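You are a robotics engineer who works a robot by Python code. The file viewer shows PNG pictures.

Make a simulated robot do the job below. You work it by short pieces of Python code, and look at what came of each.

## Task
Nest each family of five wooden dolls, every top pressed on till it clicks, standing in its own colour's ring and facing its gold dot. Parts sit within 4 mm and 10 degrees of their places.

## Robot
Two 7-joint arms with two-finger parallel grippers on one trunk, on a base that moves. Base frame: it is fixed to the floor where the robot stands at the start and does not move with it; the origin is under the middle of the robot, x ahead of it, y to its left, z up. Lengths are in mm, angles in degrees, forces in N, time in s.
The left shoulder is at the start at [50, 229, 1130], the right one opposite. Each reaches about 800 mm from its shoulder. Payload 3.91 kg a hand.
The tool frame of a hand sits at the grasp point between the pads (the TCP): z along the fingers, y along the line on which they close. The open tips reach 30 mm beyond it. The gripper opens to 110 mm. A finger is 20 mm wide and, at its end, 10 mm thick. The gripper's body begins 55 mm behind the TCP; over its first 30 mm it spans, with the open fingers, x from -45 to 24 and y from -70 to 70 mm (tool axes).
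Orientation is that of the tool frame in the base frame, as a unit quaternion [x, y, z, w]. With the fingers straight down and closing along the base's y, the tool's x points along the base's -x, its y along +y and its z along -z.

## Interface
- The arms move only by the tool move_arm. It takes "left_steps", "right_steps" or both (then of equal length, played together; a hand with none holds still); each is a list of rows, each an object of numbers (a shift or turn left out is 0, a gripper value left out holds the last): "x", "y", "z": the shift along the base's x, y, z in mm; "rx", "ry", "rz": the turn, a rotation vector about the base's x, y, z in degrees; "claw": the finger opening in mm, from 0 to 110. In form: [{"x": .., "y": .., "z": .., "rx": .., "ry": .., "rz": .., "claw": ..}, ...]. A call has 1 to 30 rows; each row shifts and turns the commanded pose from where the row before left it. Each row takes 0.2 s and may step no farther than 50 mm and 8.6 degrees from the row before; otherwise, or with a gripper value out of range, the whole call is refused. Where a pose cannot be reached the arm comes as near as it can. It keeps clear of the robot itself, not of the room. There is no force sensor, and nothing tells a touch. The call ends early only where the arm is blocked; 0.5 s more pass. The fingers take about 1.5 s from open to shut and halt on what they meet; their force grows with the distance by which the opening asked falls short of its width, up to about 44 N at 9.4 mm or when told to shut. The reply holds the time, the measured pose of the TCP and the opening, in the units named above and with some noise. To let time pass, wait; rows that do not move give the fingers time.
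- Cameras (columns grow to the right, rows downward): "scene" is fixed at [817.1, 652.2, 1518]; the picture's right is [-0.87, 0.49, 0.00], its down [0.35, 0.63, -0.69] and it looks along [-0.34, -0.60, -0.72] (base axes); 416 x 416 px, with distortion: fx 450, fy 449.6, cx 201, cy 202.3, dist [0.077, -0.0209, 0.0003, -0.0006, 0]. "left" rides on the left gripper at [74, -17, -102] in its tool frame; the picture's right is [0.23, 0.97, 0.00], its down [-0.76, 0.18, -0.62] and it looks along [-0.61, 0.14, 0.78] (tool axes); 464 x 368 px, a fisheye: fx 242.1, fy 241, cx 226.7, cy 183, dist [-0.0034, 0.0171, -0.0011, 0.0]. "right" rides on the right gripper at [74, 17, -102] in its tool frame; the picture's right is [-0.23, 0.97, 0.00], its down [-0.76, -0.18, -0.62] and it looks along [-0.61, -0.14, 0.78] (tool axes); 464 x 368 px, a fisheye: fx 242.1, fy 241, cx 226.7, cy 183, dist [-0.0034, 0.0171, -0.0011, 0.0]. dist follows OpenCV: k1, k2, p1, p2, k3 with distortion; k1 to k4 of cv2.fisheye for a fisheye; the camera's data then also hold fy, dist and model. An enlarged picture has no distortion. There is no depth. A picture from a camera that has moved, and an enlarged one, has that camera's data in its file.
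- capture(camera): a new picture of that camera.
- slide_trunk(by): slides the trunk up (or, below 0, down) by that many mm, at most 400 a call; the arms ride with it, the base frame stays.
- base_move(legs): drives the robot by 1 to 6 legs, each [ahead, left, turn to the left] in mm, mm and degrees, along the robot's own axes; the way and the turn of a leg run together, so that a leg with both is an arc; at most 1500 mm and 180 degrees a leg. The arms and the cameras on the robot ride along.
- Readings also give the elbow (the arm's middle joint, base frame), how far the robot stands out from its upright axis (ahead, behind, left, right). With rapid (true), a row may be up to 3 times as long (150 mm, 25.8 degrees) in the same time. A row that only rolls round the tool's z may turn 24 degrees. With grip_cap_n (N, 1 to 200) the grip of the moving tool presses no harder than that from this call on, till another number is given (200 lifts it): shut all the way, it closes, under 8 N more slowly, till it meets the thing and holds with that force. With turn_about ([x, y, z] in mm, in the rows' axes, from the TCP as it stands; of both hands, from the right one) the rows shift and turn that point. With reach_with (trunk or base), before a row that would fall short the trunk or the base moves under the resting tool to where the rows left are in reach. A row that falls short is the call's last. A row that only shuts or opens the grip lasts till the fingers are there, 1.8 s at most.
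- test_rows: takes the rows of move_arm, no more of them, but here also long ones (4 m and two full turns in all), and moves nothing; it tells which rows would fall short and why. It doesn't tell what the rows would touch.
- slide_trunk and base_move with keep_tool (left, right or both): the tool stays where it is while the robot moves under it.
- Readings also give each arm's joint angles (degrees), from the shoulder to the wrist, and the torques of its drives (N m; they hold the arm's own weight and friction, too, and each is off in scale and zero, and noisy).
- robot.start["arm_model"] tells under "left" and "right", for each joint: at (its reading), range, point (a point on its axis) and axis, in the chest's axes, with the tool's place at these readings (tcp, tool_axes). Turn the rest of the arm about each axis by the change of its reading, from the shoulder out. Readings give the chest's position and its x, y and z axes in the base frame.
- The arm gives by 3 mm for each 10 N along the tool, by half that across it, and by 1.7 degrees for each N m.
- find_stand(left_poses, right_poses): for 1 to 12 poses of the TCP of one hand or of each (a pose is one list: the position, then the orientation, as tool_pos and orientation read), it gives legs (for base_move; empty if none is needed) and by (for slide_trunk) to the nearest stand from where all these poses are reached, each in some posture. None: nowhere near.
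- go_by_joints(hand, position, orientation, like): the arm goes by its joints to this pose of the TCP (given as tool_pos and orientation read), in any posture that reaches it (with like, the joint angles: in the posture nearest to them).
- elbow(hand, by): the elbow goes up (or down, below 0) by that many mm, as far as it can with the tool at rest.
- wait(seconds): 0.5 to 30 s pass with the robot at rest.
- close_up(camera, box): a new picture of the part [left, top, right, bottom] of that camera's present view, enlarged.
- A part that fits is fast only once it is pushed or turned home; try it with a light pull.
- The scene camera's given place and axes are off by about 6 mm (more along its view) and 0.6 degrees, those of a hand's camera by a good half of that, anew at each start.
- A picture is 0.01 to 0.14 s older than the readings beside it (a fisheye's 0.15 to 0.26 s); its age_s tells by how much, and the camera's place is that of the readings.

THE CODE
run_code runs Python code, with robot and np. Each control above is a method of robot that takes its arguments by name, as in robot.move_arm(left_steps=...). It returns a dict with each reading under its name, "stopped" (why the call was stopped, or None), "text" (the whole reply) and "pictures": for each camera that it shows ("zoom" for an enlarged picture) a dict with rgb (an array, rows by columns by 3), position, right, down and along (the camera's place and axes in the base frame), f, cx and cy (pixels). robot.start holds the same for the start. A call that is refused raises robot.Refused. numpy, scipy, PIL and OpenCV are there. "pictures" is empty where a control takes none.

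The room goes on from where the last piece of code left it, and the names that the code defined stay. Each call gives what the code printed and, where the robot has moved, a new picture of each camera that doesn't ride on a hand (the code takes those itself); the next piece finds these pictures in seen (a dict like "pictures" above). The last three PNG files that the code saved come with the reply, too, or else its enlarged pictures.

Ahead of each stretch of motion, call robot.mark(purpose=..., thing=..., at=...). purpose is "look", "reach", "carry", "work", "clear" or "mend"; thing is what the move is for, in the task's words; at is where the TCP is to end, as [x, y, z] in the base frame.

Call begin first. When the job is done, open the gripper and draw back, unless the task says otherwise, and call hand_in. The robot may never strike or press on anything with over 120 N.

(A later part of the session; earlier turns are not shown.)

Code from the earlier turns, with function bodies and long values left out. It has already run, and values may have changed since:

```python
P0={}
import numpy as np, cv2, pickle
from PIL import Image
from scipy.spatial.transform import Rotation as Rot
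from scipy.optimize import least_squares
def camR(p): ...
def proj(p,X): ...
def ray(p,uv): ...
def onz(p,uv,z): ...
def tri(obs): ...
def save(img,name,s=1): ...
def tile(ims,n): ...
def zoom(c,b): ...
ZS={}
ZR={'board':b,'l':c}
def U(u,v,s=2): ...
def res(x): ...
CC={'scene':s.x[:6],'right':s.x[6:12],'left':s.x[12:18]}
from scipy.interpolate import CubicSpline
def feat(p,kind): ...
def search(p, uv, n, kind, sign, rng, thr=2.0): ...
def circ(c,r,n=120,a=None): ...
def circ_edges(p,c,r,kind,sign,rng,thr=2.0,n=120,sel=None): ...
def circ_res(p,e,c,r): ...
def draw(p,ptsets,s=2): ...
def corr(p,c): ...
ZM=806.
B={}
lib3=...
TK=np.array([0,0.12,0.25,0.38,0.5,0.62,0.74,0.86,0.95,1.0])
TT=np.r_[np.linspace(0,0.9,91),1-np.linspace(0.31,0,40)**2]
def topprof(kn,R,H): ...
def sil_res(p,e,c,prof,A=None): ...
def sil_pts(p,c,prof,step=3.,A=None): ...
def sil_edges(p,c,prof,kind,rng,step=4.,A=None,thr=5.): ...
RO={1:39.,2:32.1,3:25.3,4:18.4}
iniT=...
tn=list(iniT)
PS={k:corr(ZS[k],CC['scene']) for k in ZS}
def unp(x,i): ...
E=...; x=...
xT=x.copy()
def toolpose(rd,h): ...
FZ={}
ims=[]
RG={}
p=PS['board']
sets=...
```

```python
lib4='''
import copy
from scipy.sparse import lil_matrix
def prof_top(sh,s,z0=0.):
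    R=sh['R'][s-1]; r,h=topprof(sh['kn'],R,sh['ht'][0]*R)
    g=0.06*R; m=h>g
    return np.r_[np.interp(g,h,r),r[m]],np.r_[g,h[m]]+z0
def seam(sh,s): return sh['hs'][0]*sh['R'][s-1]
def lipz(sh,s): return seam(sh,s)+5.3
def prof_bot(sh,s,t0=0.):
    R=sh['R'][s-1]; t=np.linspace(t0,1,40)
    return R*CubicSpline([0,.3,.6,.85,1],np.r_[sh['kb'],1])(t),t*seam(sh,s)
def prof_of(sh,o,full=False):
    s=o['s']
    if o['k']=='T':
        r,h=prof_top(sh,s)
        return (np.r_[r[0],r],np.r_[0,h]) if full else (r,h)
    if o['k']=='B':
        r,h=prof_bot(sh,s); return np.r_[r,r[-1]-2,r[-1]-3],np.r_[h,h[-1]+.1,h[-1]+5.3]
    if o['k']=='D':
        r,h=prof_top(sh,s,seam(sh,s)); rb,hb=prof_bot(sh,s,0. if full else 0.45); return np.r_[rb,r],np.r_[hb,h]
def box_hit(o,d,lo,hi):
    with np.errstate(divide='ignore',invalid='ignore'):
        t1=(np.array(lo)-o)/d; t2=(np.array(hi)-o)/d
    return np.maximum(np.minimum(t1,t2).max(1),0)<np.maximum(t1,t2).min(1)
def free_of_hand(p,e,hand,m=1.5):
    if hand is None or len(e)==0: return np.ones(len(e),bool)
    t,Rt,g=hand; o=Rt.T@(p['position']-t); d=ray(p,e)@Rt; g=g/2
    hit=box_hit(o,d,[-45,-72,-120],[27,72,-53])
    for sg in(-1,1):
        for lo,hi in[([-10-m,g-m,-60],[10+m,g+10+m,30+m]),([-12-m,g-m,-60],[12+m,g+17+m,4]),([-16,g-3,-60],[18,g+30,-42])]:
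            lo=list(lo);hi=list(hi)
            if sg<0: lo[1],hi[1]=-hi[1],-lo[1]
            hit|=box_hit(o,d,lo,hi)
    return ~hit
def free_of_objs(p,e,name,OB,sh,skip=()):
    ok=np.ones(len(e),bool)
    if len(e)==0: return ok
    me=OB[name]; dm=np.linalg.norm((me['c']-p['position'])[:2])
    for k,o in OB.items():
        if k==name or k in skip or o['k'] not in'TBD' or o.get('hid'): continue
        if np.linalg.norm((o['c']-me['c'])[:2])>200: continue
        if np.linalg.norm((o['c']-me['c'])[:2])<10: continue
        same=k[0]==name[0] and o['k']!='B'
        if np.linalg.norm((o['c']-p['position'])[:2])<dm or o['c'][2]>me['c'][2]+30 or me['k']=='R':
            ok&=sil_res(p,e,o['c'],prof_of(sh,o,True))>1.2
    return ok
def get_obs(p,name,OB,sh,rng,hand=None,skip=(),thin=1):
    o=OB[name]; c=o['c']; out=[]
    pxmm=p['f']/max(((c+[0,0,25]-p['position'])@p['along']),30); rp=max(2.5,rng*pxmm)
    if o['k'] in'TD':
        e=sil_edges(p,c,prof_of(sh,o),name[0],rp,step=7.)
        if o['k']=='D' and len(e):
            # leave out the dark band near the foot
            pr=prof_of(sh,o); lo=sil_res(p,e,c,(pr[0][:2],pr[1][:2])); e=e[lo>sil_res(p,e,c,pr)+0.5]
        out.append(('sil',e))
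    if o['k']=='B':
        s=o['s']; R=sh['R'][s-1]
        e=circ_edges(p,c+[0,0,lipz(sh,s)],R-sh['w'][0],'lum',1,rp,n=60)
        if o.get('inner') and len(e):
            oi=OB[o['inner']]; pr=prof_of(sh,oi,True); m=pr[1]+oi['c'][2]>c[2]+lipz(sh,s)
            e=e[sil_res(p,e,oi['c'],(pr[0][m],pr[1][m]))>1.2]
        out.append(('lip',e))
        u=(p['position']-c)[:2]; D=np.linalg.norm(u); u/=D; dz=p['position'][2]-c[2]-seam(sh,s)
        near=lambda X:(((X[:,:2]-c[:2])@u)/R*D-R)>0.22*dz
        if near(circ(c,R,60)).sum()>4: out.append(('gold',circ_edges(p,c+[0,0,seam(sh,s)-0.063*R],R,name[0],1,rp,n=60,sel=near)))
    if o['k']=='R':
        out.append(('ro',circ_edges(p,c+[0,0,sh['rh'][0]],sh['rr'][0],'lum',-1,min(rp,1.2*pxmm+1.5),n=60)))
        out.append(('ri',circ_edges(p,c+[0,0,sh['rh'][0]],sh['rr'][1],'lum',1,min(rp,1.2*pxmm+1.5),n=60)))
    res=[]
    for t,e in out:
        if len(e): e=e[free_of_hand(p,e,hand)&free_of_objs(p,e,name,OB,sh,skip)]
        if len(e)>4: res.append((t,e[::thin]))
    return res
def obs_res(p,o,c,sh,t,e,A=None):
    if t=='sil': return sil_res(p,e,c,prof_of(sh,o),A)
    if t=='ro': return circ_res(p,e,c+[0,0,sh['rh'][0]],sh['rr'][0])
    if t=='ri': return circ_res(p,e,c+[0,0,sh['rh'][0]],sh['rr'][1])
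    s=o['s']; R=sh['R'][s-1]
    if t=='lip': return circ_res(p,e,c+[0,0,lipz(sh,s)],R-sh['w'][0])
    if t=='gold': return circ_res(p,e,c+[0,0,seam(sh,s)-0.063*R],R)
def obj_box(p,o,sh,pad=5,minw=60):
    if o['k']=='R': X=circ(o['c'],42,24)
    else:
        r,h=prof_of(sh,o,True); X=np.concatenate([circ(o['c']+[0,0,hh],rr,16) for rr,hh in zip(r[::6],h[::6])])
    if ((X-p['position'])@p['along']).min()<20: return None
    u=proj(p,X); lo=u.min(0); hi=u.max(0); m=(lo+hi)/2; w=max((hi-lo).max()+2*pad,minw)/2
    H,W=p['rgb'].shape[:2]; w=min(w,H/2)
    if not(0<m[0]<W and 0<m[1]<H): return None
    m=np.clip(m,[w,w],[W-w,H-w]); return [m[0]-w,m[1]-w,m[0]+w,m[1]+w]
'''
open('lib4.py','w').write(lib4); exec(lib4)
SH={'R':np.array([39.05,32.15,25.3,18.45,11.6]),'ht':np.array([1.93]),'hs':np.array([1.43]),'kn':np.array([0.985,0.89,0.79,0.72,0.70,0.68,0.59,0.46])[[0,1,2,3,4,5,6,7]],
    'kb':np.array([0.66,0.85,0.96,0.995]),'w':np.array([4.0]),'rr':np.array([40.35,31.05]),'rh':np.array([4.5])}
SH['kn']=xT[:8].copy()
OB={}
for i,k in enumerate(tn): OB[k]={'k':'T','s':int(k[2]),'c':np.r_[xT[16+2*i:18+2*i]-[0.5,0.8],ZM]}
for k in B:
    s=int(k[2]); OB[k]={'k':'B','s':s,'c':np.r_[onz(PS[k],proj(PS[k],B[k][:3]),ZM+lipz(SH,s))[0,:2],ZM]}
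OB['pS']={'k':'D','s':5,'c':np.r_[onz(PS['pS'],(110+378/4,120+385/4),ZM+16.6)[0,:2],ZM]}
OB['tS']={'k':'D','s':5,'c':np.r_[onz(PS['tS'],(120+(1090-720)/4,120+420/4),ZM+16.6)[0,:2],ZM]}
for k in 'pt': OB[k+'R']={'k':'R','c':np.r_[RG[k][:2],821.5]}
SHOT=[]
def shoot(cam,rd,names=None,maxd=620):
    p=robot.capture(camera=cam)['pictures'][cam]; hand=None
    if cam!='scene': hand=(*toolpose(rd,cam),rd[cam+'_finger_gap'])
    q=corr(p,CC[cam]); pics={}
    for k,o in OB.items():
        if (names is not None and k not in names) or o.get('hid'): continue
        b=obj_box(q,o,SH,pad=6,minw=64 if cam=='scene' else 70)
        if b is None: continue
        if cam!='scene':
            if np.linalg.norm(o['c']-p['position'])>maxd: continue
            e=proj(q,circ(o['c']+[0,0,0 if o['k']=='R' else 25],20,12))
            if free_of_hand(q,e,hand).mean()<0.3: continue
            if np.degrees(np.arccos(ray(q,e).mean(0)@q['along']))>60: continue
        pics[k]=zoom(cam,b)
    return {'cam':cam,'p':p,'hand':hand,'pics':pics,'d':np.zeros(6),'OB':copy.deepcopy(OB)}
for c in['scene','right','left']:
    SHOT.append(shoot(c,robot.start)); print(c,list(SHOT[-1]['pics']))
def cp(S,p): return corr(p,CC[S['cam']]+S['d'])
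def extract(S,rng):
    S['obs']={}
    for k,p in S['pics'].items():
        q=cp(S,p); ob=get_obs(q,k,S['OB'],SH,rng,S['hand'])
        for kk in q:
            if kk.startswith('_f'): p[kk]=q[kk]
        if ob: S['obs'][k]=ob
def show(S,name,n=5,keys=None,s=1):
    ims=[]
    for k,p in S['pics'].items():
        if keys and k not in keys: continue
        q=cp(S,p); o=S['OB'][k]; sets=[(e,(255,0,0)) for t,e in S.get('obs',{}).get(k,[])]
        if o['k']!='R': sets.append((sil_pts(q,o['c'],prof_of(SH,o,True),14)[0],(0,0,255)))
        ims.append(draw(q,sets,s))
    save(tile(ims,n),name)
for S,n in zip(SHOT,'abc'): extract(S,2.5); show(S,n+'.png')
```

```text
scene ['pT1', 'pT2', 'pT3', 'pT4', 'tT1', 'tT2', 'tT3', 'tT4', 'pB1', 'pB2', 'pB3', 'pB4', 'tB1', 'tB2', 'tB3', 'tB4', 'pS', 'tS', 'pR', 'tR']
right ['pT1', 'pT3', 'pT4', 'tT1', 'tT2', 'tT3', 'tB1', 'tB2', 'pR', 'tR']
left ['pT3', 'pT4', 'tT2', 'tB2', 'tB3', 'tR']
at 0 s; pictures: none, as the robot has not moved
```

View /workdir/runs/start0/b.png

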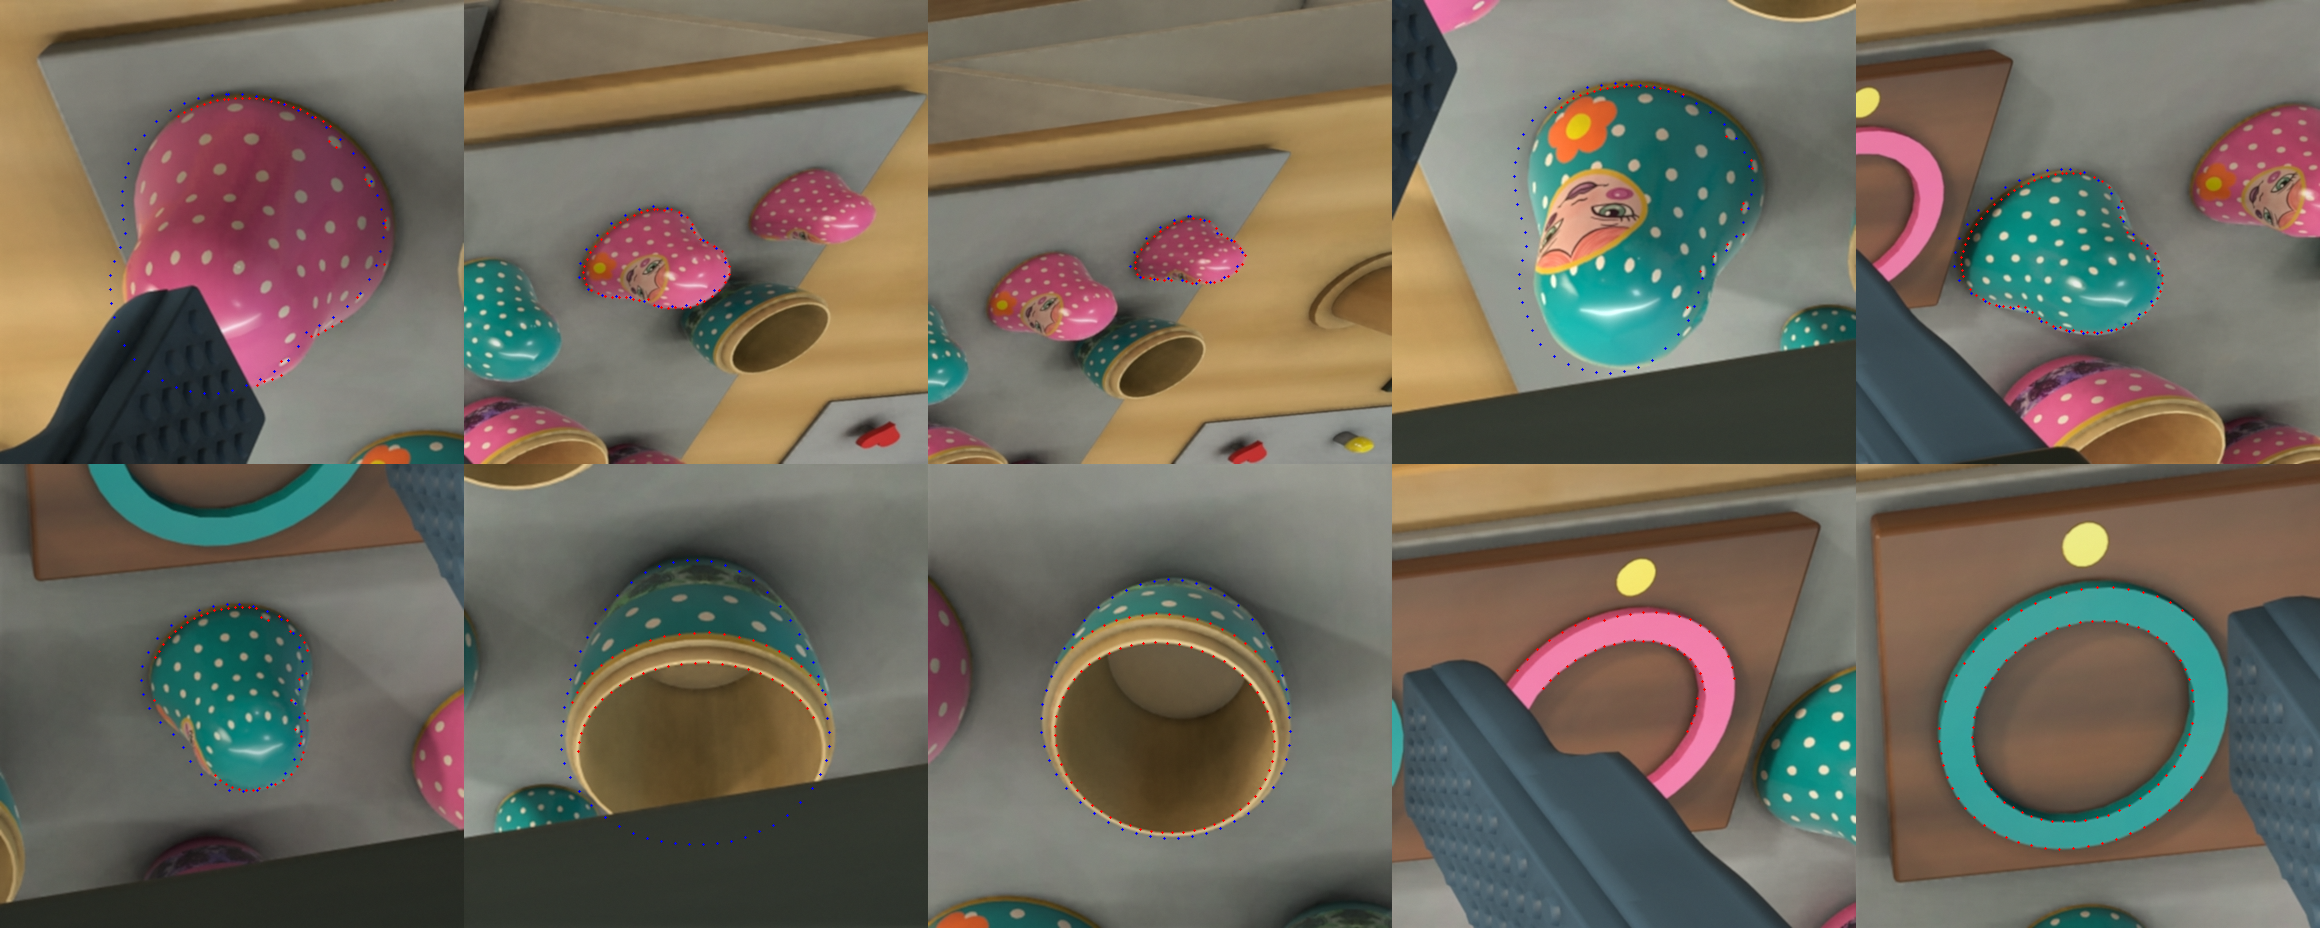

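View /workdir/runs/start0/a.png

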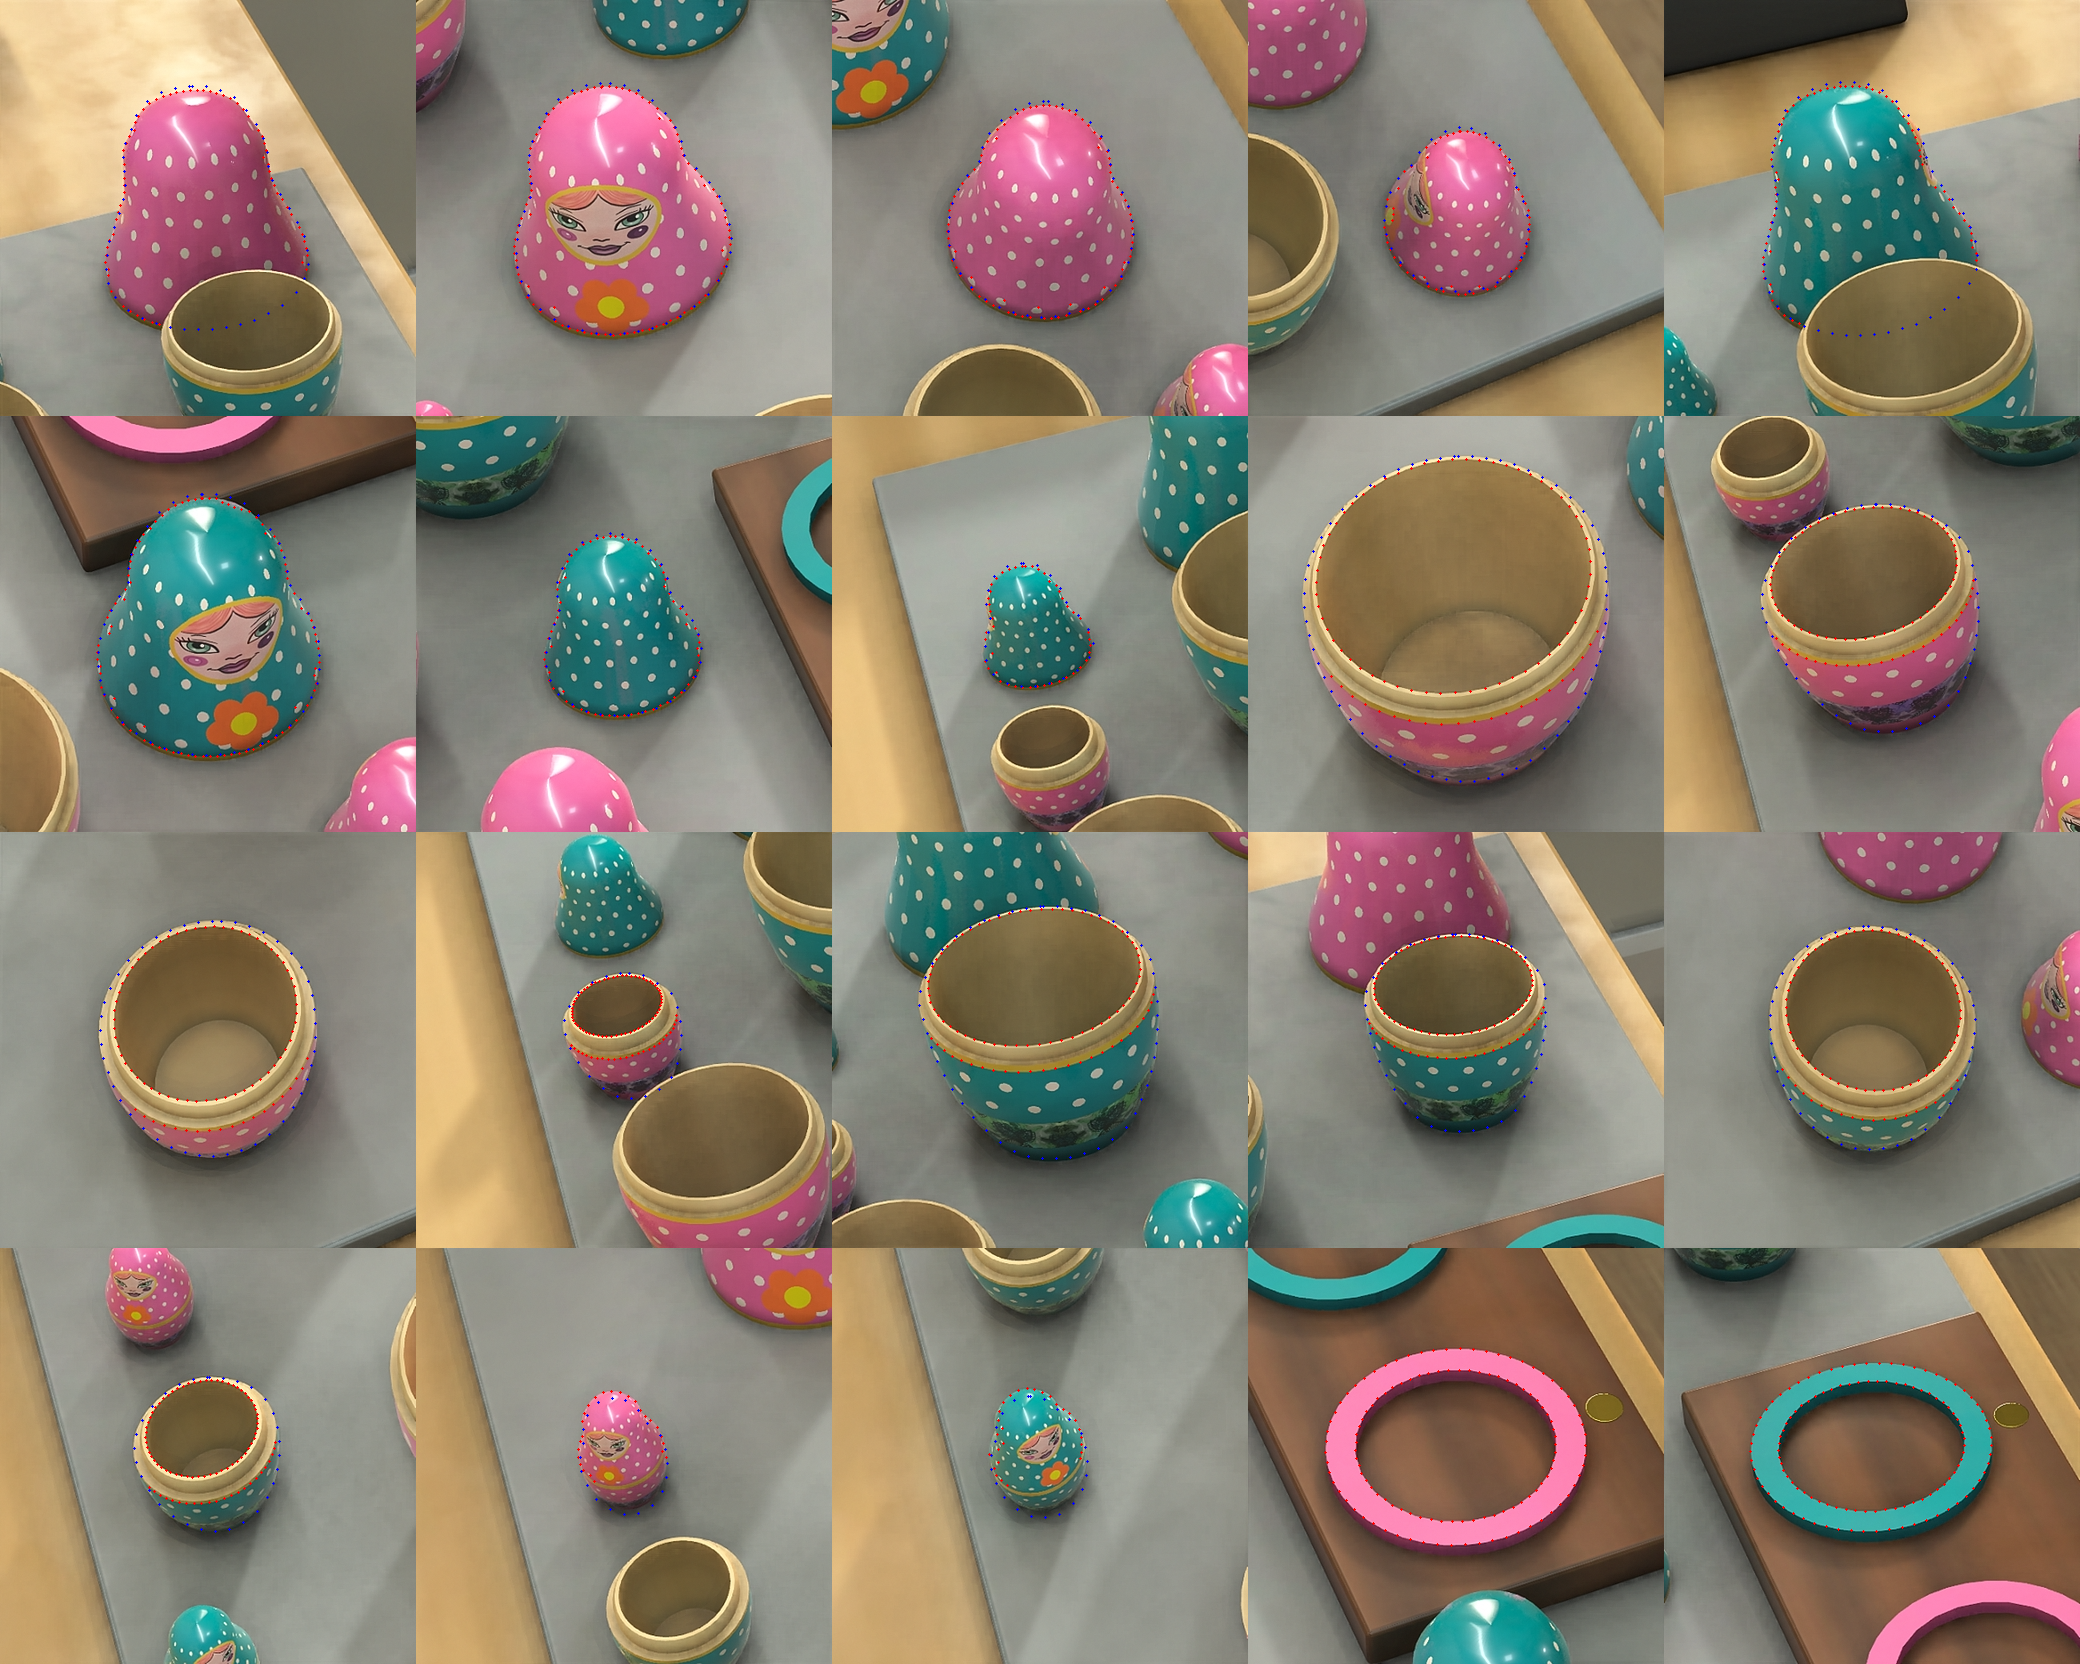

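```python
lib5='''
def mount(h):
    sg=1 if h=='right' else -1; az=np.arctan(0.2334)*sg; sp=0.6234; cp_=np.sqrt(1-sp*sp)
    al=np.array([-sp*np.cos(az),-sp*np.sin(az),cp_]); ri=np.array([-np.sin(az),np.cos(az),0.])
    return np.array([73.9,17.25*sg,-102.]),np.array([ri,np.cross(al,ri),al])
def tool_of_pic(p,h):
    m,Rm=mount(h); Rt=camR(p).T@Rm; U_,_,Vt=np.linalg.svd(Rt); Rt=U_@Vt
    return p['position']-Rt@m,Rt
def in_tool(p,h):
    q=dict(p); m,Rm=mount(h); q['position']=m; q['right'],q['down'],q['along']=Rm; return q
def BA(shots,free_shape=True,sig=0.25,nfev=12,sd=(0.6,0.08),use_tips=True,verbose=True):
    global ZM,ZBD
    idx={};x0=[]
    def add(n,v): idx[n]=np.arange(len(x0),len(x0)+len(v)); x0.extend(v)
    for c in CC: add(c,CC[c])
    add('z',[ZM,ZBD]); add('tip',TIP)
    shk=['R','ht','hs','kn','w','rr'] if free_shape else []
    for k in shk: add('sh'+k,SH[k])
    blocks=[]
    def shp(x):
        sh=dict(SH)
        for k in shk: sh[k]=x[idx['sh'+k]]
        return sh
    for i,S in enumerate(shots):
        add(i,S['d']); cam=S['cam']
        sg=np.array([sd[0]]*3+[sd[1]]*3) if cam!='scene' else np.full(6,1e-3)
        blocks.append(([i],lambda x,i=i,sg=sg:x[idx[i]]/sg,False))
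        for k,ob in S['obs'].items():
            o=S['OB'][k]; key=(k,o.get('ep',0)); fz=o.get('fz',False)
            if key not in idx: add(key,o['c'][:3 if fz else 2])
            def f(x,S=S,i=i,k=k,o=o,ob=ob,key=key,fz=fz):
                q=corr(S['pics'][k],x[idx[S['cam']]]+x[idx[i]]); sh=shp(x)
                c=x[idx[key]] if fz else np.r_[x[idx[key]],x[idx['z']][1 if o['k']=='R' else 0]]
                sc=max(np.linalg.norm(c-q['position'])/q['f'],0.12)/0.3
                return np.concatenate([obs_res(q,o,c,sh,t,e)/(sig*sc*(1.5 if t=='sil' else 1)) for t,e in ob])
            blocks.append(([cam,i,key,'z']+['sh'+k for k in shk],f,True))
    if use_tips:
      for h,p,gap,pts in TIPOBS:
        def f(x,h=h,p=p,gap=gap,pts=pts):
            a,b,c=x[idx['tip']]; q=corr(in_tool(p,h),x[idx[h]])
            X=np.array([[sx*a,sy*(gap/2+b),30-c] for sx,sy,uv in pts])
            return ((proj(q,X)-np.array([uv for _,_,uv in pts]))/p['f']*150/0.12).ravel()
        blocks.append(([h,'tip'],f,False))
    blocks.append((['tip'],lambda x:(x[idx['tip']]-[9.6,0,0.3])/[0.5,0.3,0.3],False))
    for c in CC:
        sg=np.array([4,4,6,.4,.4,.4]) if c=='scene' else np.array([2.5,2.5,3,.25,.25,.25])
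        blocks.append(([c],lambda x,c=c,sg=sg:x[idx[c]]/sg,False))
    if free_shape:
        kn0=SH['kn'].copy(); blocks.append((['shkn'],lambda x:(x[idx['shkn']]-kn0)/0.05,False))
        blocks.append((['shR'],lambda x:np.diff(x[idx['shR']],2)/0.1,False))
    x=np.array(x0,float); n=len(x)
    for it in range(nfev):
        Hh=np.eye(n)*1e-6; g=np.zeros(n); tot=[]
        for deps,f,rob in blocks:
            I=np.concatenate([idx[d] for d in deps]); r=f(x); J=np.zeros((len(r),len(I)))
            for j,ii in enumerate(I):
                x2=x.copy(); x2[ii]+=1e-3; J[:,j]=(f(x2)-r)/1e-3
            w=1/(1+(r/1.0)**2)*min(1,20/len(r)) if rob else np.ones(len(r))
            Hh[np.ix_(I,I)]+=J.T@(J*w[:,None]); g[I]+=J.T@(w*r)
            if rob: tot.append(r)
        dx=-np.linalg.solve(Hh,g); x+=dx
        if abs(dx).max()<0.02: break
    sdv=np.sqrt(np.diag(np.linalg.inv(Hh)))
    for c in CC: CC[c]=x[idx[c]]
    ZM,ZBD=x[idx['z']]; TIP[:]=x[idx['tip']]; SH.update(shp(x))
    for i,S in enumerate(shots): S['d']=x[idx[i]]
    for D in [S['OB'] for S in shots]+[OB]:
        for k,o in D.items():
            key=(k,o.get('ep',0))
            if key in idx: o['c']=x[idx[key]].copy() if o.get('fz') else np.r_[x[idx[key]],ZBD if o['k']=='R' else ZM]
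    if verbose:
        print('it',it,'med',np.median(abs(np.concatenate(tot))).round(2),'ZM,ZBD',x[idx['z']],sdv[idx['z']],'tip',TIP)
        for c in CC: print(c,CC[c],sdv[idx[c]])
        print([S['d'] for S in shots if S['cam']!='scene']); print(SH)
'''
open('lib5.py','w').write(lib5); exec(lib5)
ZBD=821.5; TIP=np.array([9.6,0,0.3])
TIPOBS=[('right',FZ['right',-1],110.,[(1,-1,U(440,228)),(-1,-1,U(572,478))]),('right',FZ['right',1],110.,[(1,1,U(415,237)),(-1,1,U(419,528))]),
        ('left',FZ['left',-1],110.,[(1,-1,U(561,297)),(-1,-1,U(561,578))]),('left',FZ['left',1],110.,[(1,1,U(565,293)),(-1,1,U(425,548))])]
import time
for rng in(5,2.5,1.2):
    t0=time.time()
    for S in SHOT: extract(S,rng)
    BA(SHOT,nfev=6,verbose=rng<2); print(time.time()-t0)
for k,o in OB.items(): print(k,o['c'])
show(SHOT[1],'b.png'); show(SHOT[2],'c.png',3)
```

```text
6.346889019012451
5.405376434326172
it 2 med 0.16 ZM,ZBD [808.74 824.96] [1.72 1.64] tip [9.56 0.03 0.32]
scene [ 0.91  5.46  3.94  0.47 -0.09 -0.37] [1.55 1.54 2.48 0.05 0.07 0.07]
right [ 1.93  1.94 -2.96  0.15 -0.26 -0.14] [0.32 0.39 0.8  0.12 0.1  0.06]
left [ 0.18 -2.79  1.22 -0.01 -0.42 -0.36] [0.34 0.42 0.78 0.14 0.11 0.06]
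[array([ 0.05, -0.09,  0.1 ,  0.02, -0.03,  0.02]), array([-0.11,  0.13, -0.22, -0.01, -0.04, -0.04])]
{'R': array([39.04, 32.07, 25.24, 18.38, 11.41]), 'ht': array([1.9]), 'hs': array([1.41]), 'kn': array([0.98, 0.89, 0.73, 0.73, 0.64, 0.68, 0.58, 0.48]), 'kb': array([0.66, 0.85, 0.96, 0.99]), 'w': array([4.05]), 'rr': array([40.13, 30.88]), 'rh': array([4.5])}
3.6927177906036377
pT1 [ 502.49 -222.36  808.74]
pT2 [688.48  98.19 808.74]
pT3 [569.91 303.94 808.74]
pT4 [559.21 377.83 808.74]
tT1 [ 631.96 -212.79  808.74]
tT2 [586.22 218.36 808.74]
tT3 [636.11   8.67 808.74]
tT4 [ 722.59 -173.93  808.74]
pB1 [685.14 249.1  808.74]
pB2 [729.14  -6.88 808.74]
pB3 [737.12 348.22 808.74]
pB4 [737.3  -96.69 808.74]
tB1 [ 645.93 -103.79  808.74]
tB2 [ 523.15 -126.36  808.74]
tB3 [619.13 365.13 808.74]
tB4 [767.82 212.31 808.74]
pS [764.61 154.3  808.74]
tS [788.16 268.52 808.74]
pR [547.34 122.83 824.96]
tR [535.66  12.92 824.96]
at 0 s; pictures: c.png
```

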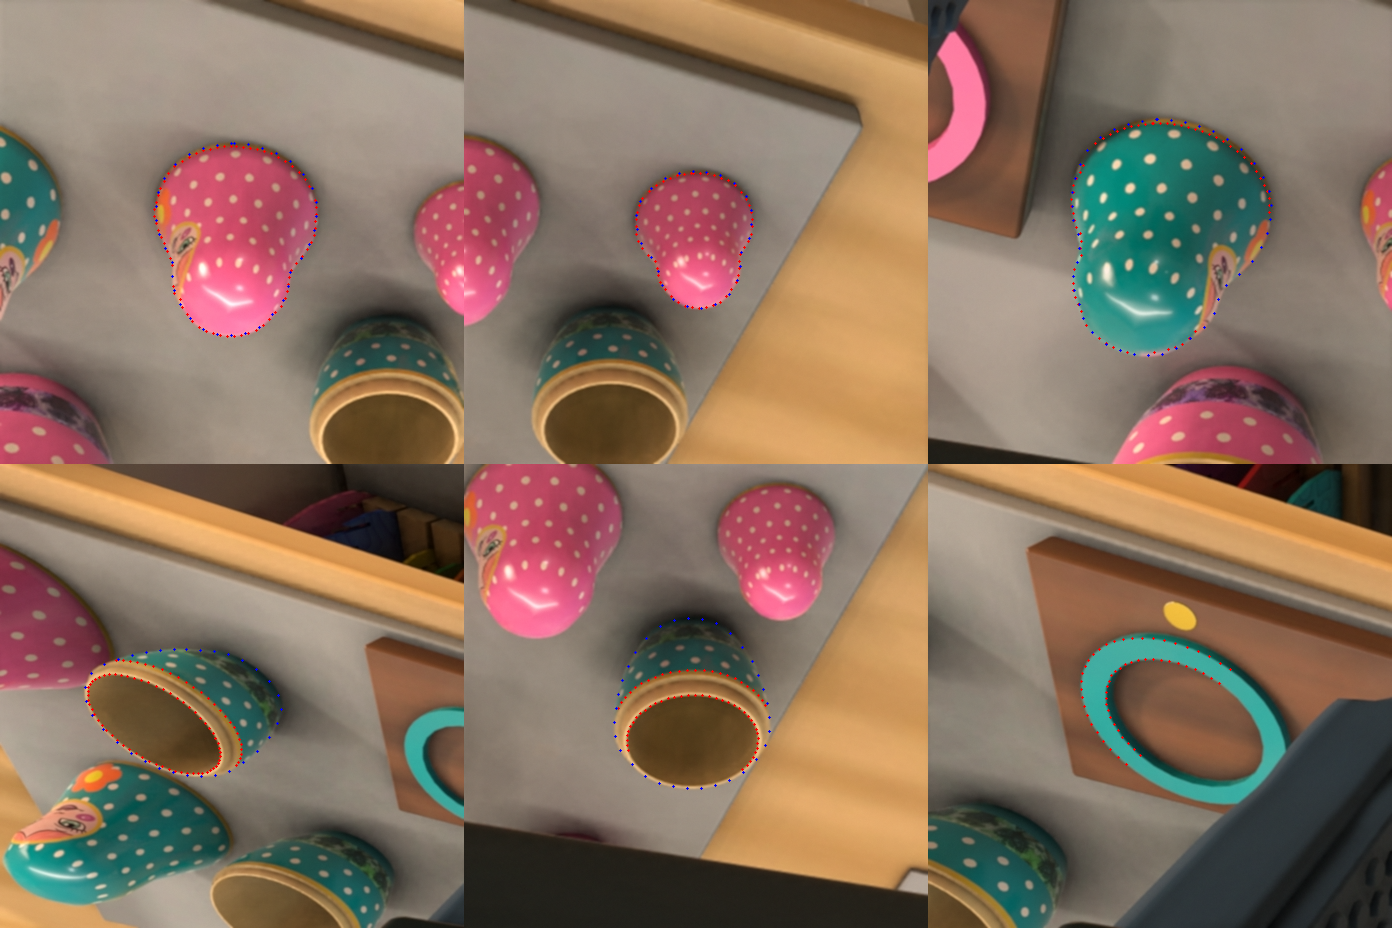

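```python
from scipy import ndimage as ndi
def find_dots(p,col):
    a=p['rgb'].astype(float); ch=a[...,1] if col=='p' else a[...,0]
    bg=ndi.grey_opening(ch,size=(19,19)); d=ch-bg
    lab,n=ndi.label(d>45); out=[]
    for i,sl in enumerate(ndi.find_objects(lab)):
        m=lab[sl]==i+1
        if 5<=m.sum()<=330 and m.mean()>0.5:
            w=d[sl]*m; cy,cx=ndi.center_of_mass(w); c=a[sl][m].mean(0)
            if c[2]>0.68*c[0]: out.append((cx+sl[1].start,cy+sl[0].start))
    return np.array(out).reshape(-1,2)
rr=np.linspace(0.4,1.1,141); hh=np.linspace(0,2,401); acc=np.zeros((len(hh),len(rr))); CUR=[]
for S in SHOT:
  for k in S['pics']:
    o=S['OB'][k]
    if o['k']!='T' or o['s']==4: continue
    q=cp(S,S['pics'][k]); e=find_dots(q,k[0]); R=SH['R'][o['s']-1]
    e=e[(sil_res(q,e,o['c'],prof_of(SH,o))<-1.0)]; e=e[free_of_hand(q,e,S['hand'])&free_of_objs(q,e,k,S['OB'],SH)]
    d=ray(q,e); oo=q['position']-o['c']; t=(hh[None]*R-oo[2])/d[:,2:3]
    Qx=oo[0]+d[:,0:1]*t;Qy=oo[1]+d[:,1:2]*t; rho=np.hypot(Qx,Qy)/R; front=(Qx*d[:,0:1]+Qy*d[:,1:2])<0
    for j in range(len(e)):
        acc+=np.exp(-0.5*((rho[j][:,None]-rr[None])/0.008)**2)*front[j][:,None]
        CUR.append((rho[j],front[j],np.arctan2(Qy[j],Qx[j]),k))
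pk=(acc==ndi.maximum_filter(acc,size=(25,25)))&(acc>acc.max()*0.3)
for i,j in zip(*np.nonzero(pk)): print('h/R',hh[i].round(3),'r/R',rr[j].round(3),acc[i,j].round(1))
im=np.repeat((acc/acc.max()*255).astype(np.uint8)[::-1,:,None],3,2); im=cv2.resize(im,None,fx=2,fy=2)
r,h=topprof(SH['kn'],1,SH['ht'][0])
for a,b in zip(r,h): cv2.circle(im,(int((a-0.4)*400),int((2-b)*400)),1,(255,0,0),-1)
save(im,'a.png')
```

```text
h/R 0.2 r/R 0.985 52.5
h/R 0.51 r/R 0.89 76.5
h/R 0.805 r/R 0.775 78.0
h/R 1.105 r/R 0.71 58.2
h/R 1.4 r/R 0.685 52.4
h/R 1.695 r/R 0.56 65.8
at 0 s; pictures: a.png
```

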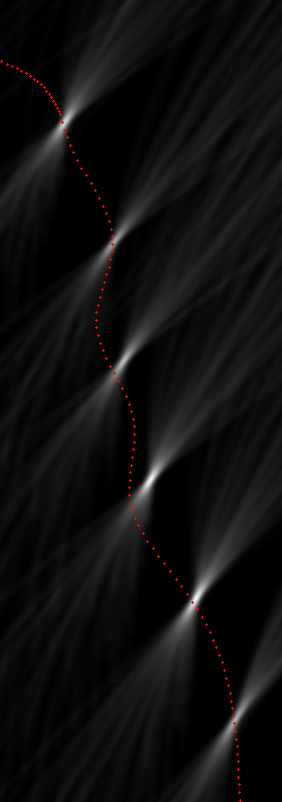

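```python
KN0=np.array([0.978,0.895,0.797,0.73,0.70,0.675,0.585,0.46])
lib5=lib5.replace("kn0=SH['kn'].copy(); blocks.append((['shkn'],lambda x:(x[idx['shkn']]-kn0)/0.05,False))","blocks.append((['shkn'],lambda x:(x[idx['shkn']]-KN0)/np.array([3,3,1,1,1,2,5,20])*1000,False))")
open('lib5.py','w').write(lib5); exec(lib5); SH['kn']=KN0.copy()
for S in SHOT: extract(S,1.2)
BA(SHOT,nfev=8)
def unwrap(q,k,o,hand=None,OBs=None,A=None,na=720,nh=170):
    s=o['s']; R=SH['R'][s-1]; r,h=topprof(SH['kn'],R,SH['ht'][0]*R)
    hs=np.linspace(1.78,0.02,nh)*R; rs=np.interp(hs,h,r); sl=np.gradient(rs,hs)
    a=np.radians(np.arange(na)*360/na); z0=seam(SH,s) if o['k']=='D' else 0
    X=np.stack([rs[:,None]*np.cos(a),rs[:,None]*np.sin(a),np.repeat(hs[:,None]+z0,na,1)],-1).reshape(-1,3)
    N=np.stack([np.ones(nh)[:,None]*np.cos(a),np.ones(nh)[:,None]*np.sin(a),np.repeat(-sl[:,None],na,1)],-1).reshape(-1,3)
    if A is not None: X=X@A.T; N=N@A.T
    X=X+o['c']; N/=np.linalg.norm(N,axis=1)[:,None]; V=q['position']-X; V/=np.linalg.norm(V,axis=1)[:,None]
    w=(N*V).sum(1); uv=proj(q,X); H,W=q['rgb'].shape[:2]
    ok=(w>0.12)&(uv[:,0]>0)&(uv[:,0]<W-1)&(uv[:,1]>0)&(uv[:,1]<H-1)
    if hand is not None: ok[ok]&=free_of_hand(q,uv[ok],hand,0.3)
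    im=cv2.remap(q['rgb'],uv[:,0].reshape(nh,na).astype(np.float32),uv[:,1].reshape(nh,na).astype(np.float32),cv2.INTER_LINEAR)
    return im,(w*ok).reshape(nh,na)
def unwrap_all(k,shots):
    best=None
    for S in shots:
        if k in S['pics']:
            im,w=unwrap(cp(S,S['pics'][k]),k,S['OB'][k],S['hand'])
            if best is None: best=[im*(w>0)[...,None].astype(np.uint8),w]
            else:
                m=w>best[1]; best[0][m]=im[m]; best[1][m]=w[m]
    return best
def ticks(im,k):
    im=im.copy()
    for d in range(0,360,30): cv2.putText(im,str(d),(d*2,10),0,0.35,(255,255,255),1); cv2.line(im,(d*2,0),(d*2,16),(255,255,0),1)
    cv2.putText(im,k,(2,160),0,0.6,(255,255,0),2); return im
UW={k:unwrap_all(k,SHOT) for k in tn+['pS','tS']}
save(tile([ticks(UW[k][0],k) for k in UW],2),'a.png',1.3)
```

```text
it 2 med 0.18 ZM,ZBD [809.07 825.08] [1.72 1.64] tip [9.56 0.03 0.32]
scene [ 1.11  5.37  4.3   0.47 -0.1  -0.37] [1.55 1.55 2.47 0.05 0.07 0.07]
right [ 1.89  1.98 -2.95  0.16 -0.25 -0.14] [0.32 0.39 0.8  0.12 0.1  0.06]
left [ 0.17 -2.76  1.23  0.   -0.42 -0.36] [0.34 0.42 0.78 0.14 0.11 0.06]
[array([ 0.06, -0.11,  0.14,  0.02, -0.03,  0.02]), array([-0.11,  0.15, -0.26, -0.01, -0.04, -0.04])]
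{'R': array([39.02, 32.04, 25.22, 18.37, 11.41]), 'ht': array([1.91]), 'hs': array([1.4]), 'kn': array([0.98, 0.9 , 0.8 , 0.73, 0.7 , 0.68, 0.58, 0.46]), 'kb': array([0.66, 0.85, 0.96, 0.99]), 'w': array([4.04]), 'rr': array([40.11, 30.86]), 'rh': array([4.5])}
at 0 s; pictures: a.png
```

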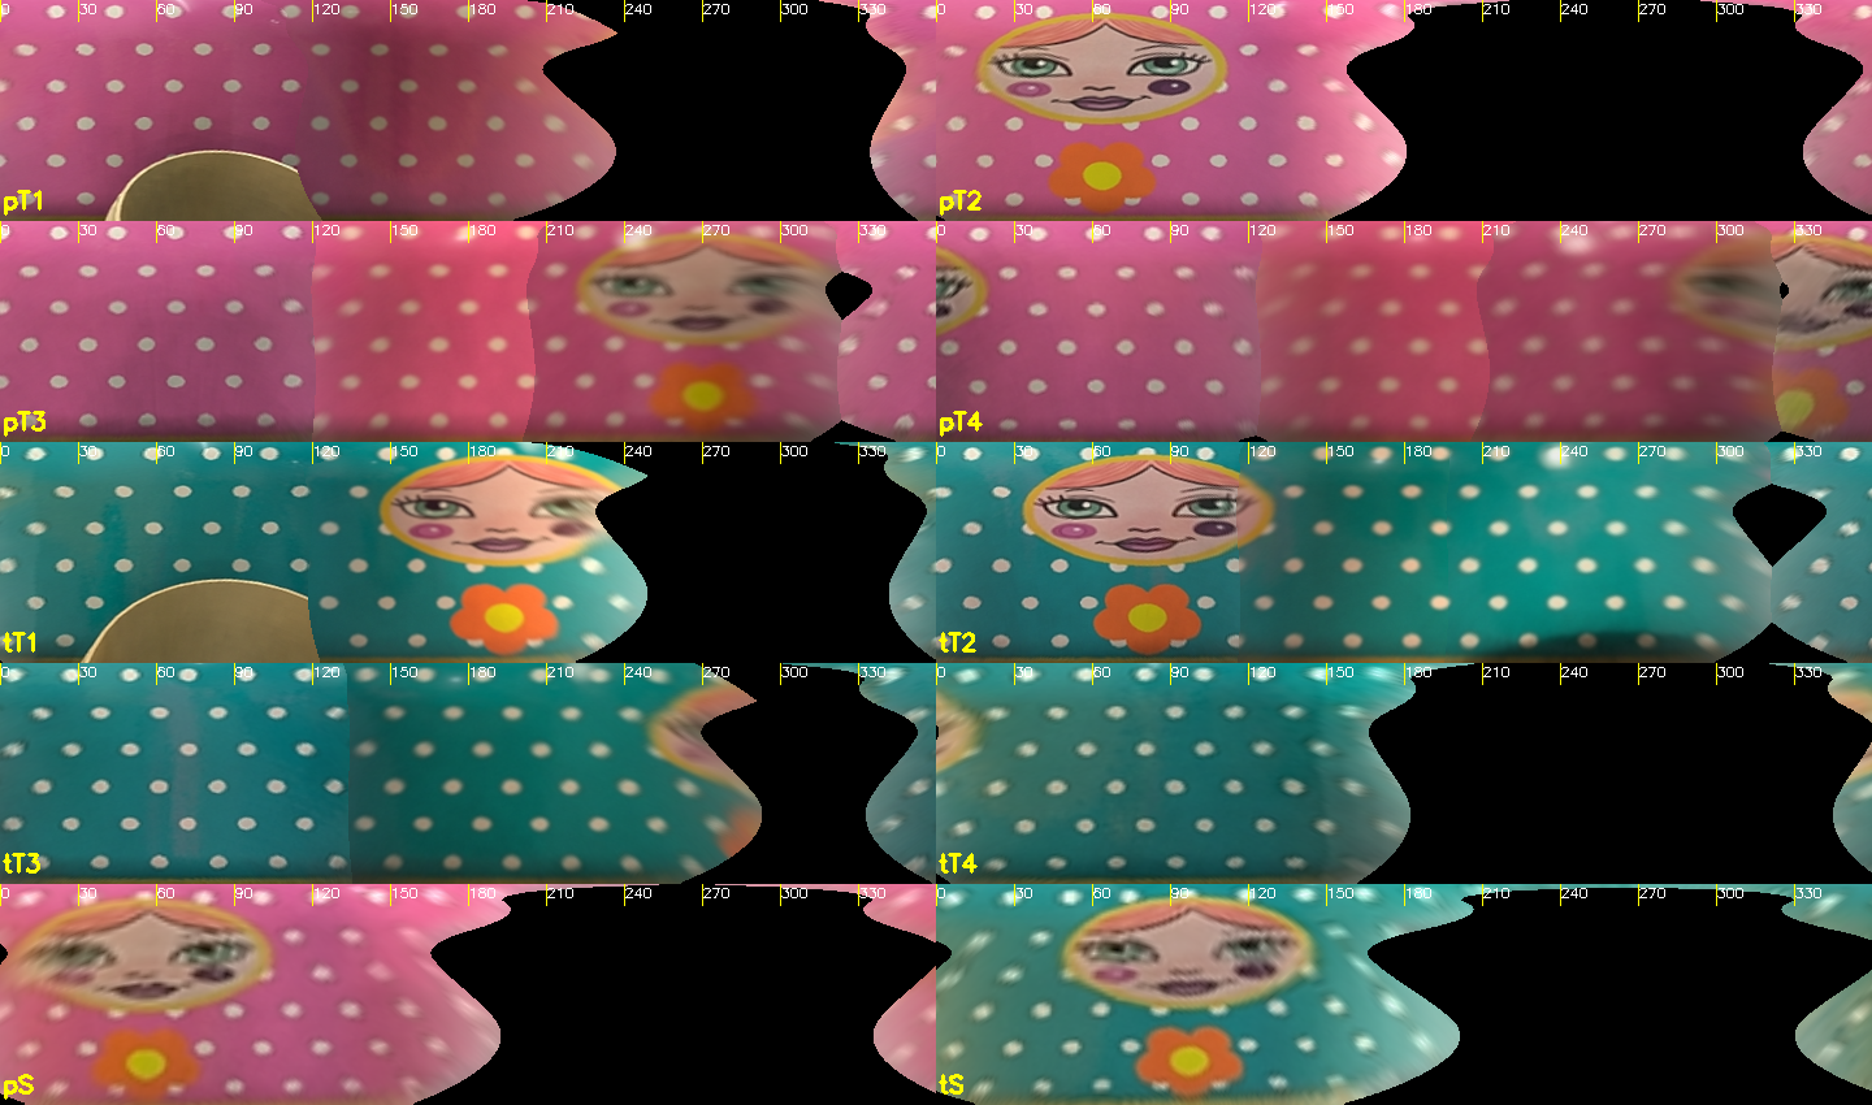

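```python
YAW={'pS':56.,'tS':97.3,'pT4':332.3,'tT4':328.,'pT3':270.4,'tT3':297.7,'pT2':63.8,'tT2':81.2,'tT1':193.9,'pT1':280.}
Sx=SHOT[0]; 
for k,uv,uvr in[('tR',U(479,174),U(257,343)),('pR',U(647,461),U(646,296))]:
    X,e=tri([(cp(Sx,ZS['board']),uv),(cp(SHOT[1],ZR['board']),uvr)]); d=X-OB[k]['c']; print(k,X,e,np.degrees(np.arctan2(d[1],d[0])))
print('table edge',onz(cp(Sx,ZS['m1']),[U(300,0),U(560,435),U(795,828)],799))
def Rpsi(psi): return Rot.from_euler('z',psi,degrees=True)*Rot.from_quat([0,1,0,0])
AM=robot.start['arm_model']['right']
def fk(q):
    T=np.eye(4); pts=[]
    for i in range(7):
        a=np.array(AM['axis'][i]); p=np.array(AM['point'][i]); pts.append(T[:3,:3]@p+T[:3,3])
        Rm=Rot.from_rotvec(a/np.linalg.norm(a)*np.radians(q[i]-AM['at'][i])).as_matrix(); M=np.eye(4); M[:3,:3]=Rm; M[:3,3]=p-Rm@p; T=T@M
    return T[:3,:3]@AM['tcp']+T[:3,3],T[:3,:3]@np.array(AM['tool_axes']).T,pts
lo,hi=np.array(AM['range']).T
def ik(P,psi,q0):
    Rd=Rpsi(psi).as_matrix()
    def f(q):
        t,Rt,_=fk(q); return np.r_[t-P,Rot.from_matrix(Rt@Rd.T).as_rotvec()*300,(q-q0)*[.02,.02,.02,.02,.02,.02,.001]]
    s=least_squares(f,np.clip(q0,lo+1,hi-1),bounds=(lo,hi)); return s.x,np.linalg.norm(s.fun[:6])
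ch=np.array([195,339,1130.]); q0=np.array(AM['at']); q0[6]=0
for k,z in[('tS',868),('pB3',930),('tT4',860),('pB4',870),('pT1',882),('pT4',860),('pR',960),('pB1',1050),('tB2',1000)]:
    q,e=ik(np.r_[OB[k]['c'][:2],z]-ch,-150,q0); print(k,q.round(0),round(e,1),(fk(q)[2][3]+ch).round(0))
poses=[list(map(float,np.r_[OB[k]['c'][:2],z,Rpsi(-120).as_quat()])) for k,z in[('tS',868),('pB3',930),('tT4',860),('pB4',870),('pT1',882),('pT4',860),('pR',960),('pB1',1050)]]
print(robot.find_stand(right_poses=poses))
```

```text
tR [485.65  18.17 824.81] [0.1, 0.1] 174.0803030435578
pR [497.27 127.87 824.74] [0.1, 0.1] 174.27649580637075
table edge [[487.91 360.53 799.  ]
 [495.75 427.76 799.  ]
 [502.12 482.51 799.  ]]
tS [  88.    8. -104.   50.  -82.   78.   12.] 0.0 [ 555.   88. 1116.]
pB3 [  95.    3. -101.   61.  -80.   83.   26.] 0.0 [ 555.  111. 1153.]
tT4 [  89.   56. -106.   54.  -81.   76.  -33.] 0.0 [ 432. -138. 1120.]
pB4 [  91.   53. -106.   64.  -83.   77.  -20.] 0.0 [ 446. -127. 1127.]
pT1 [  96.  101. -105.  100.  -93.   81.  -31.] 0.0 [ 207. -198. 1121.]
pT4 [  91.    8. -105.  101.  -92.   75.   63.] 0.0 [ 555.   87. 1127.]
pR [ 103.   59. -100.  128.  -84.   87.   38.] 0.0 [ 416. -147. 1166.]
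pB1 [108.  25. -95.  86. -74.  93.  31.] 0.0 [ 521.   -2. 1217.]
tB2 [107.  95. -94. 113. -86. 102. -11.] 0.0 [ 239. -201. 1126.]
{'stopped': None, 'text': 'legs: [[150.0, 300.0, 0.0], [0.0, 0.0, 30.0]]\nby: 0.0', 'legs': [[150.0, 300.0, 0.0], [0.0, 0.0, 30.0]], 'by': 0.0, 'pictures': {}}
at 0 s; pictures: scene
```

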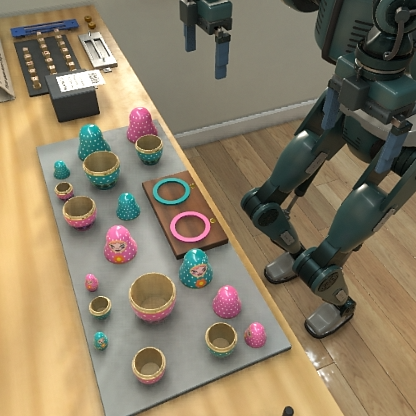

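```python
FACE=174.1
robot.mark(purpose='reach',thing='smallest teal doll',at=[788,268,868])
rd=robot.base_move(legs=[[185,335,0]])
print(rd['text'])
S=shoot('right',rd); SHOT.append(S); print(list(S['pics'])); print(tool_of_pic(S['p'],'right')[0])
extract(S,3); show(S,'a.png'); save(S['p']['rgb'],'b.png',2)
```

```text
time_s: 3.6
left_tool_pos: [528.4, 607.9, 1097.6]
left_orientation: [0.001, 1.0, 0.001, 0.0]
left_finger_gap: 109.7
left_joint angles: [-13.7, 125.8, 31.2, 121.0, 126.7, -83.3, 43.1]
left_joint torques: [7.03, 6.12, 4.48, -3.44, 0.0, -0.01, 0.02]
left_elbow: [295.6, 800.7, 1310.2]
right_tool_pos: [598.2, 262.0, 1091.3]
right_orientation: [0.001, 1.0, 0.0, -0.001]
right_finger_gap: 110.0
right_joint angles: [112.7, 25.8, -90.0, 99.3, -68.1, 96.3, -105.3]
right_joint torques: [13.12, 0.94, 5.79, -2.61, -0.01, 0.05, -0.01]
right_elbow: [499.7, -18.0, 1242.4]
trunk travel left (down, up): [-350.0, 153.0]
robot x, y, heading: [186.4, 329.5, -0.3]
stands out: [456.0, 295.0, 548.0, 401.0]
chest position: [185.8, 327.2, 1129.8]
chest axes: [[1.0, -0.0037, 0.0002], [0.0037, 1.0, 0.0003], [-0.0002, -0.0003, 1.0]]
['pT2', 'pT3', 'pT4', 'tT2', 'tT3', 'pB1', 'pB2', 'pB3', 'pB4', 'tB1', 'tB2', 'tB3', 'tB4', 'pS', 'tS', 'pR', 'tR']
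[ 597.36  262.73 1091.24]
at 4 s; pictures: scene, b.png
```

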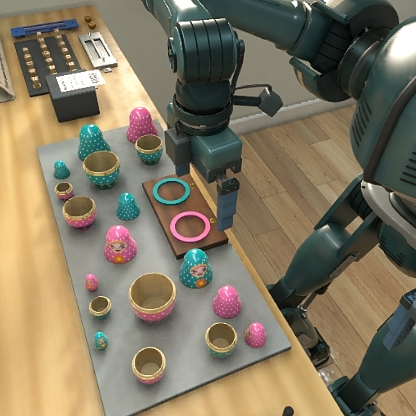

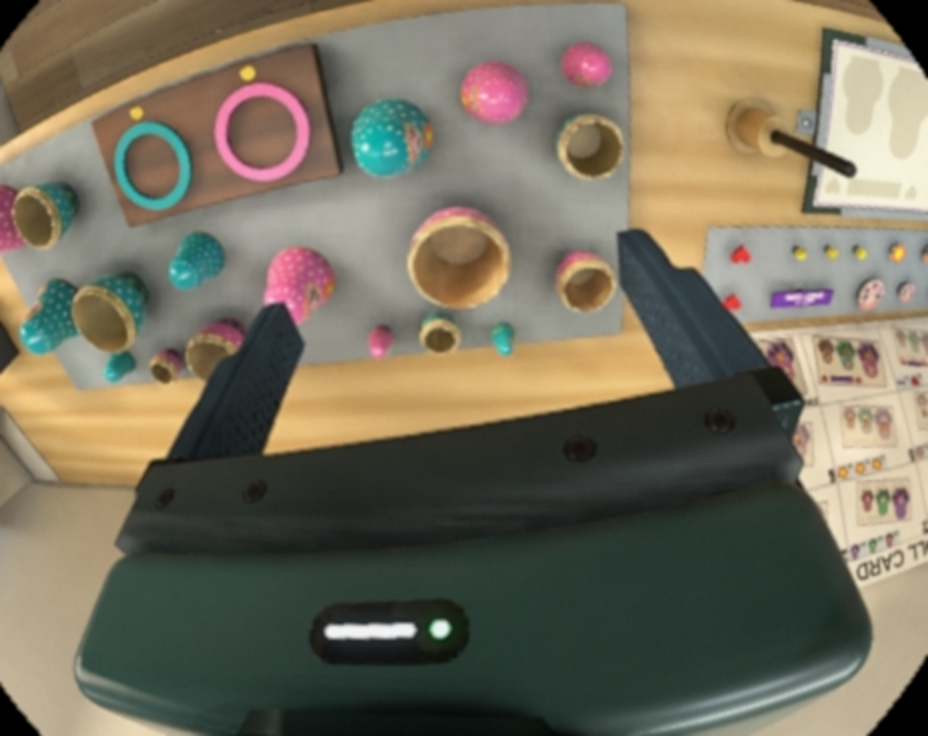

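```python
for rng in(3,1.2):
    for S in SHOT: extract(S,rng)
    BA(SHOT,nfev=6,verbose=rng<2)
for k,o in OB.items(): print(k,o['c'])
show(SHOT[3],'a.png',6,s=1)
im=np.array(Image.open('a.png')); save(im,'a.png',0.7)
z=zoom('scene',[140,40,300,240]); save(z['rgb'],'b.png',2)
print('stamp top',tri([(cp(SHOT[0],P0['scene']),(288,411)),(cp(SHOT[3],SHOT[3]['p']),U(850,170))]))
```

```text
it 2 med 0.19 ZM,ZBD [810.66 826.63] [1.27 1.22] tip [9.57 0.14 0.31]
scene [ 1.19  3.53  7.66  0.48 -0.07 -0.34] [1.05 1.02 1.62 0.04 0.06 0.05]
right [ 2.21  2.24 -3.22  0.25 -0.35 -0.16] [0.22 0.3  0.79 0.07 0.07 0.05]
left [ 0.31 -2.71  0.95  0.01 -0.47 -0.35] [0.32 0.4  0.77 0.13 0.11 0.05]
[array([-0.15, -0.07, -0.07,  0.01, -0.02,  0.05]), array([-0.91,  0.04,  0.01, -0.01, -0.09, -0.01]), array([ 0.93, -0.19, -0.27,  0.04,  0.01, -0.01])]
{'R': array([38.89, 31.92, 25.11, 18.3 , 11.4 ]), 'ht': array([1.91]), 'hs': array([1.41]), 'kn': array([0.98, 0.9 , 0.8 , 0.73, 0.7 , 0.68, 0.58, 0.46]), 'kb': array([0.66, 0.85, 0.96, 0.99]), 'w': array([4.03]), 'rr': array([39.96, 30.73]), 'rh': array([4.5])}
pT1 [ 501.16 -222.06  810.66]
pT2 [686.54  97.13 810.66]
pT3 [568.68 302.17 810.66]
pT4 [558.07 375.81 810.66]
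tT1 [ 630.   -212.54  810.66]
tT2 [584.84 216.79 810.66]
tT3 [634.24   8.01 810.66]
tT4 [ 720.41 -173.82  810.66]
pB1 [683.43 247.5  810.66]
pB2 [726.96  -7.49 810.66]
pB3 [735.11 346.13 810.66]
pB4 [735.01 -96.88 810.66]
tB1 [ 644.03 -103.92  810.66]
tB2 [ 521.77 -126.32  810.66]
tB3 [617.63 363.04 810.66]
tB4 [765.61 210.83 810.66]
pS [762.45 153.16 810.66]
tS [785.91 266.96 810.66]
pR [546.01 121.8  826.63]
tR [534.31  12.39 826.63]
stamp top (array([621.96, 523.57, 937.91]), [0.7, 0.7])
at 4 s; pictures: a.png, b.png
```

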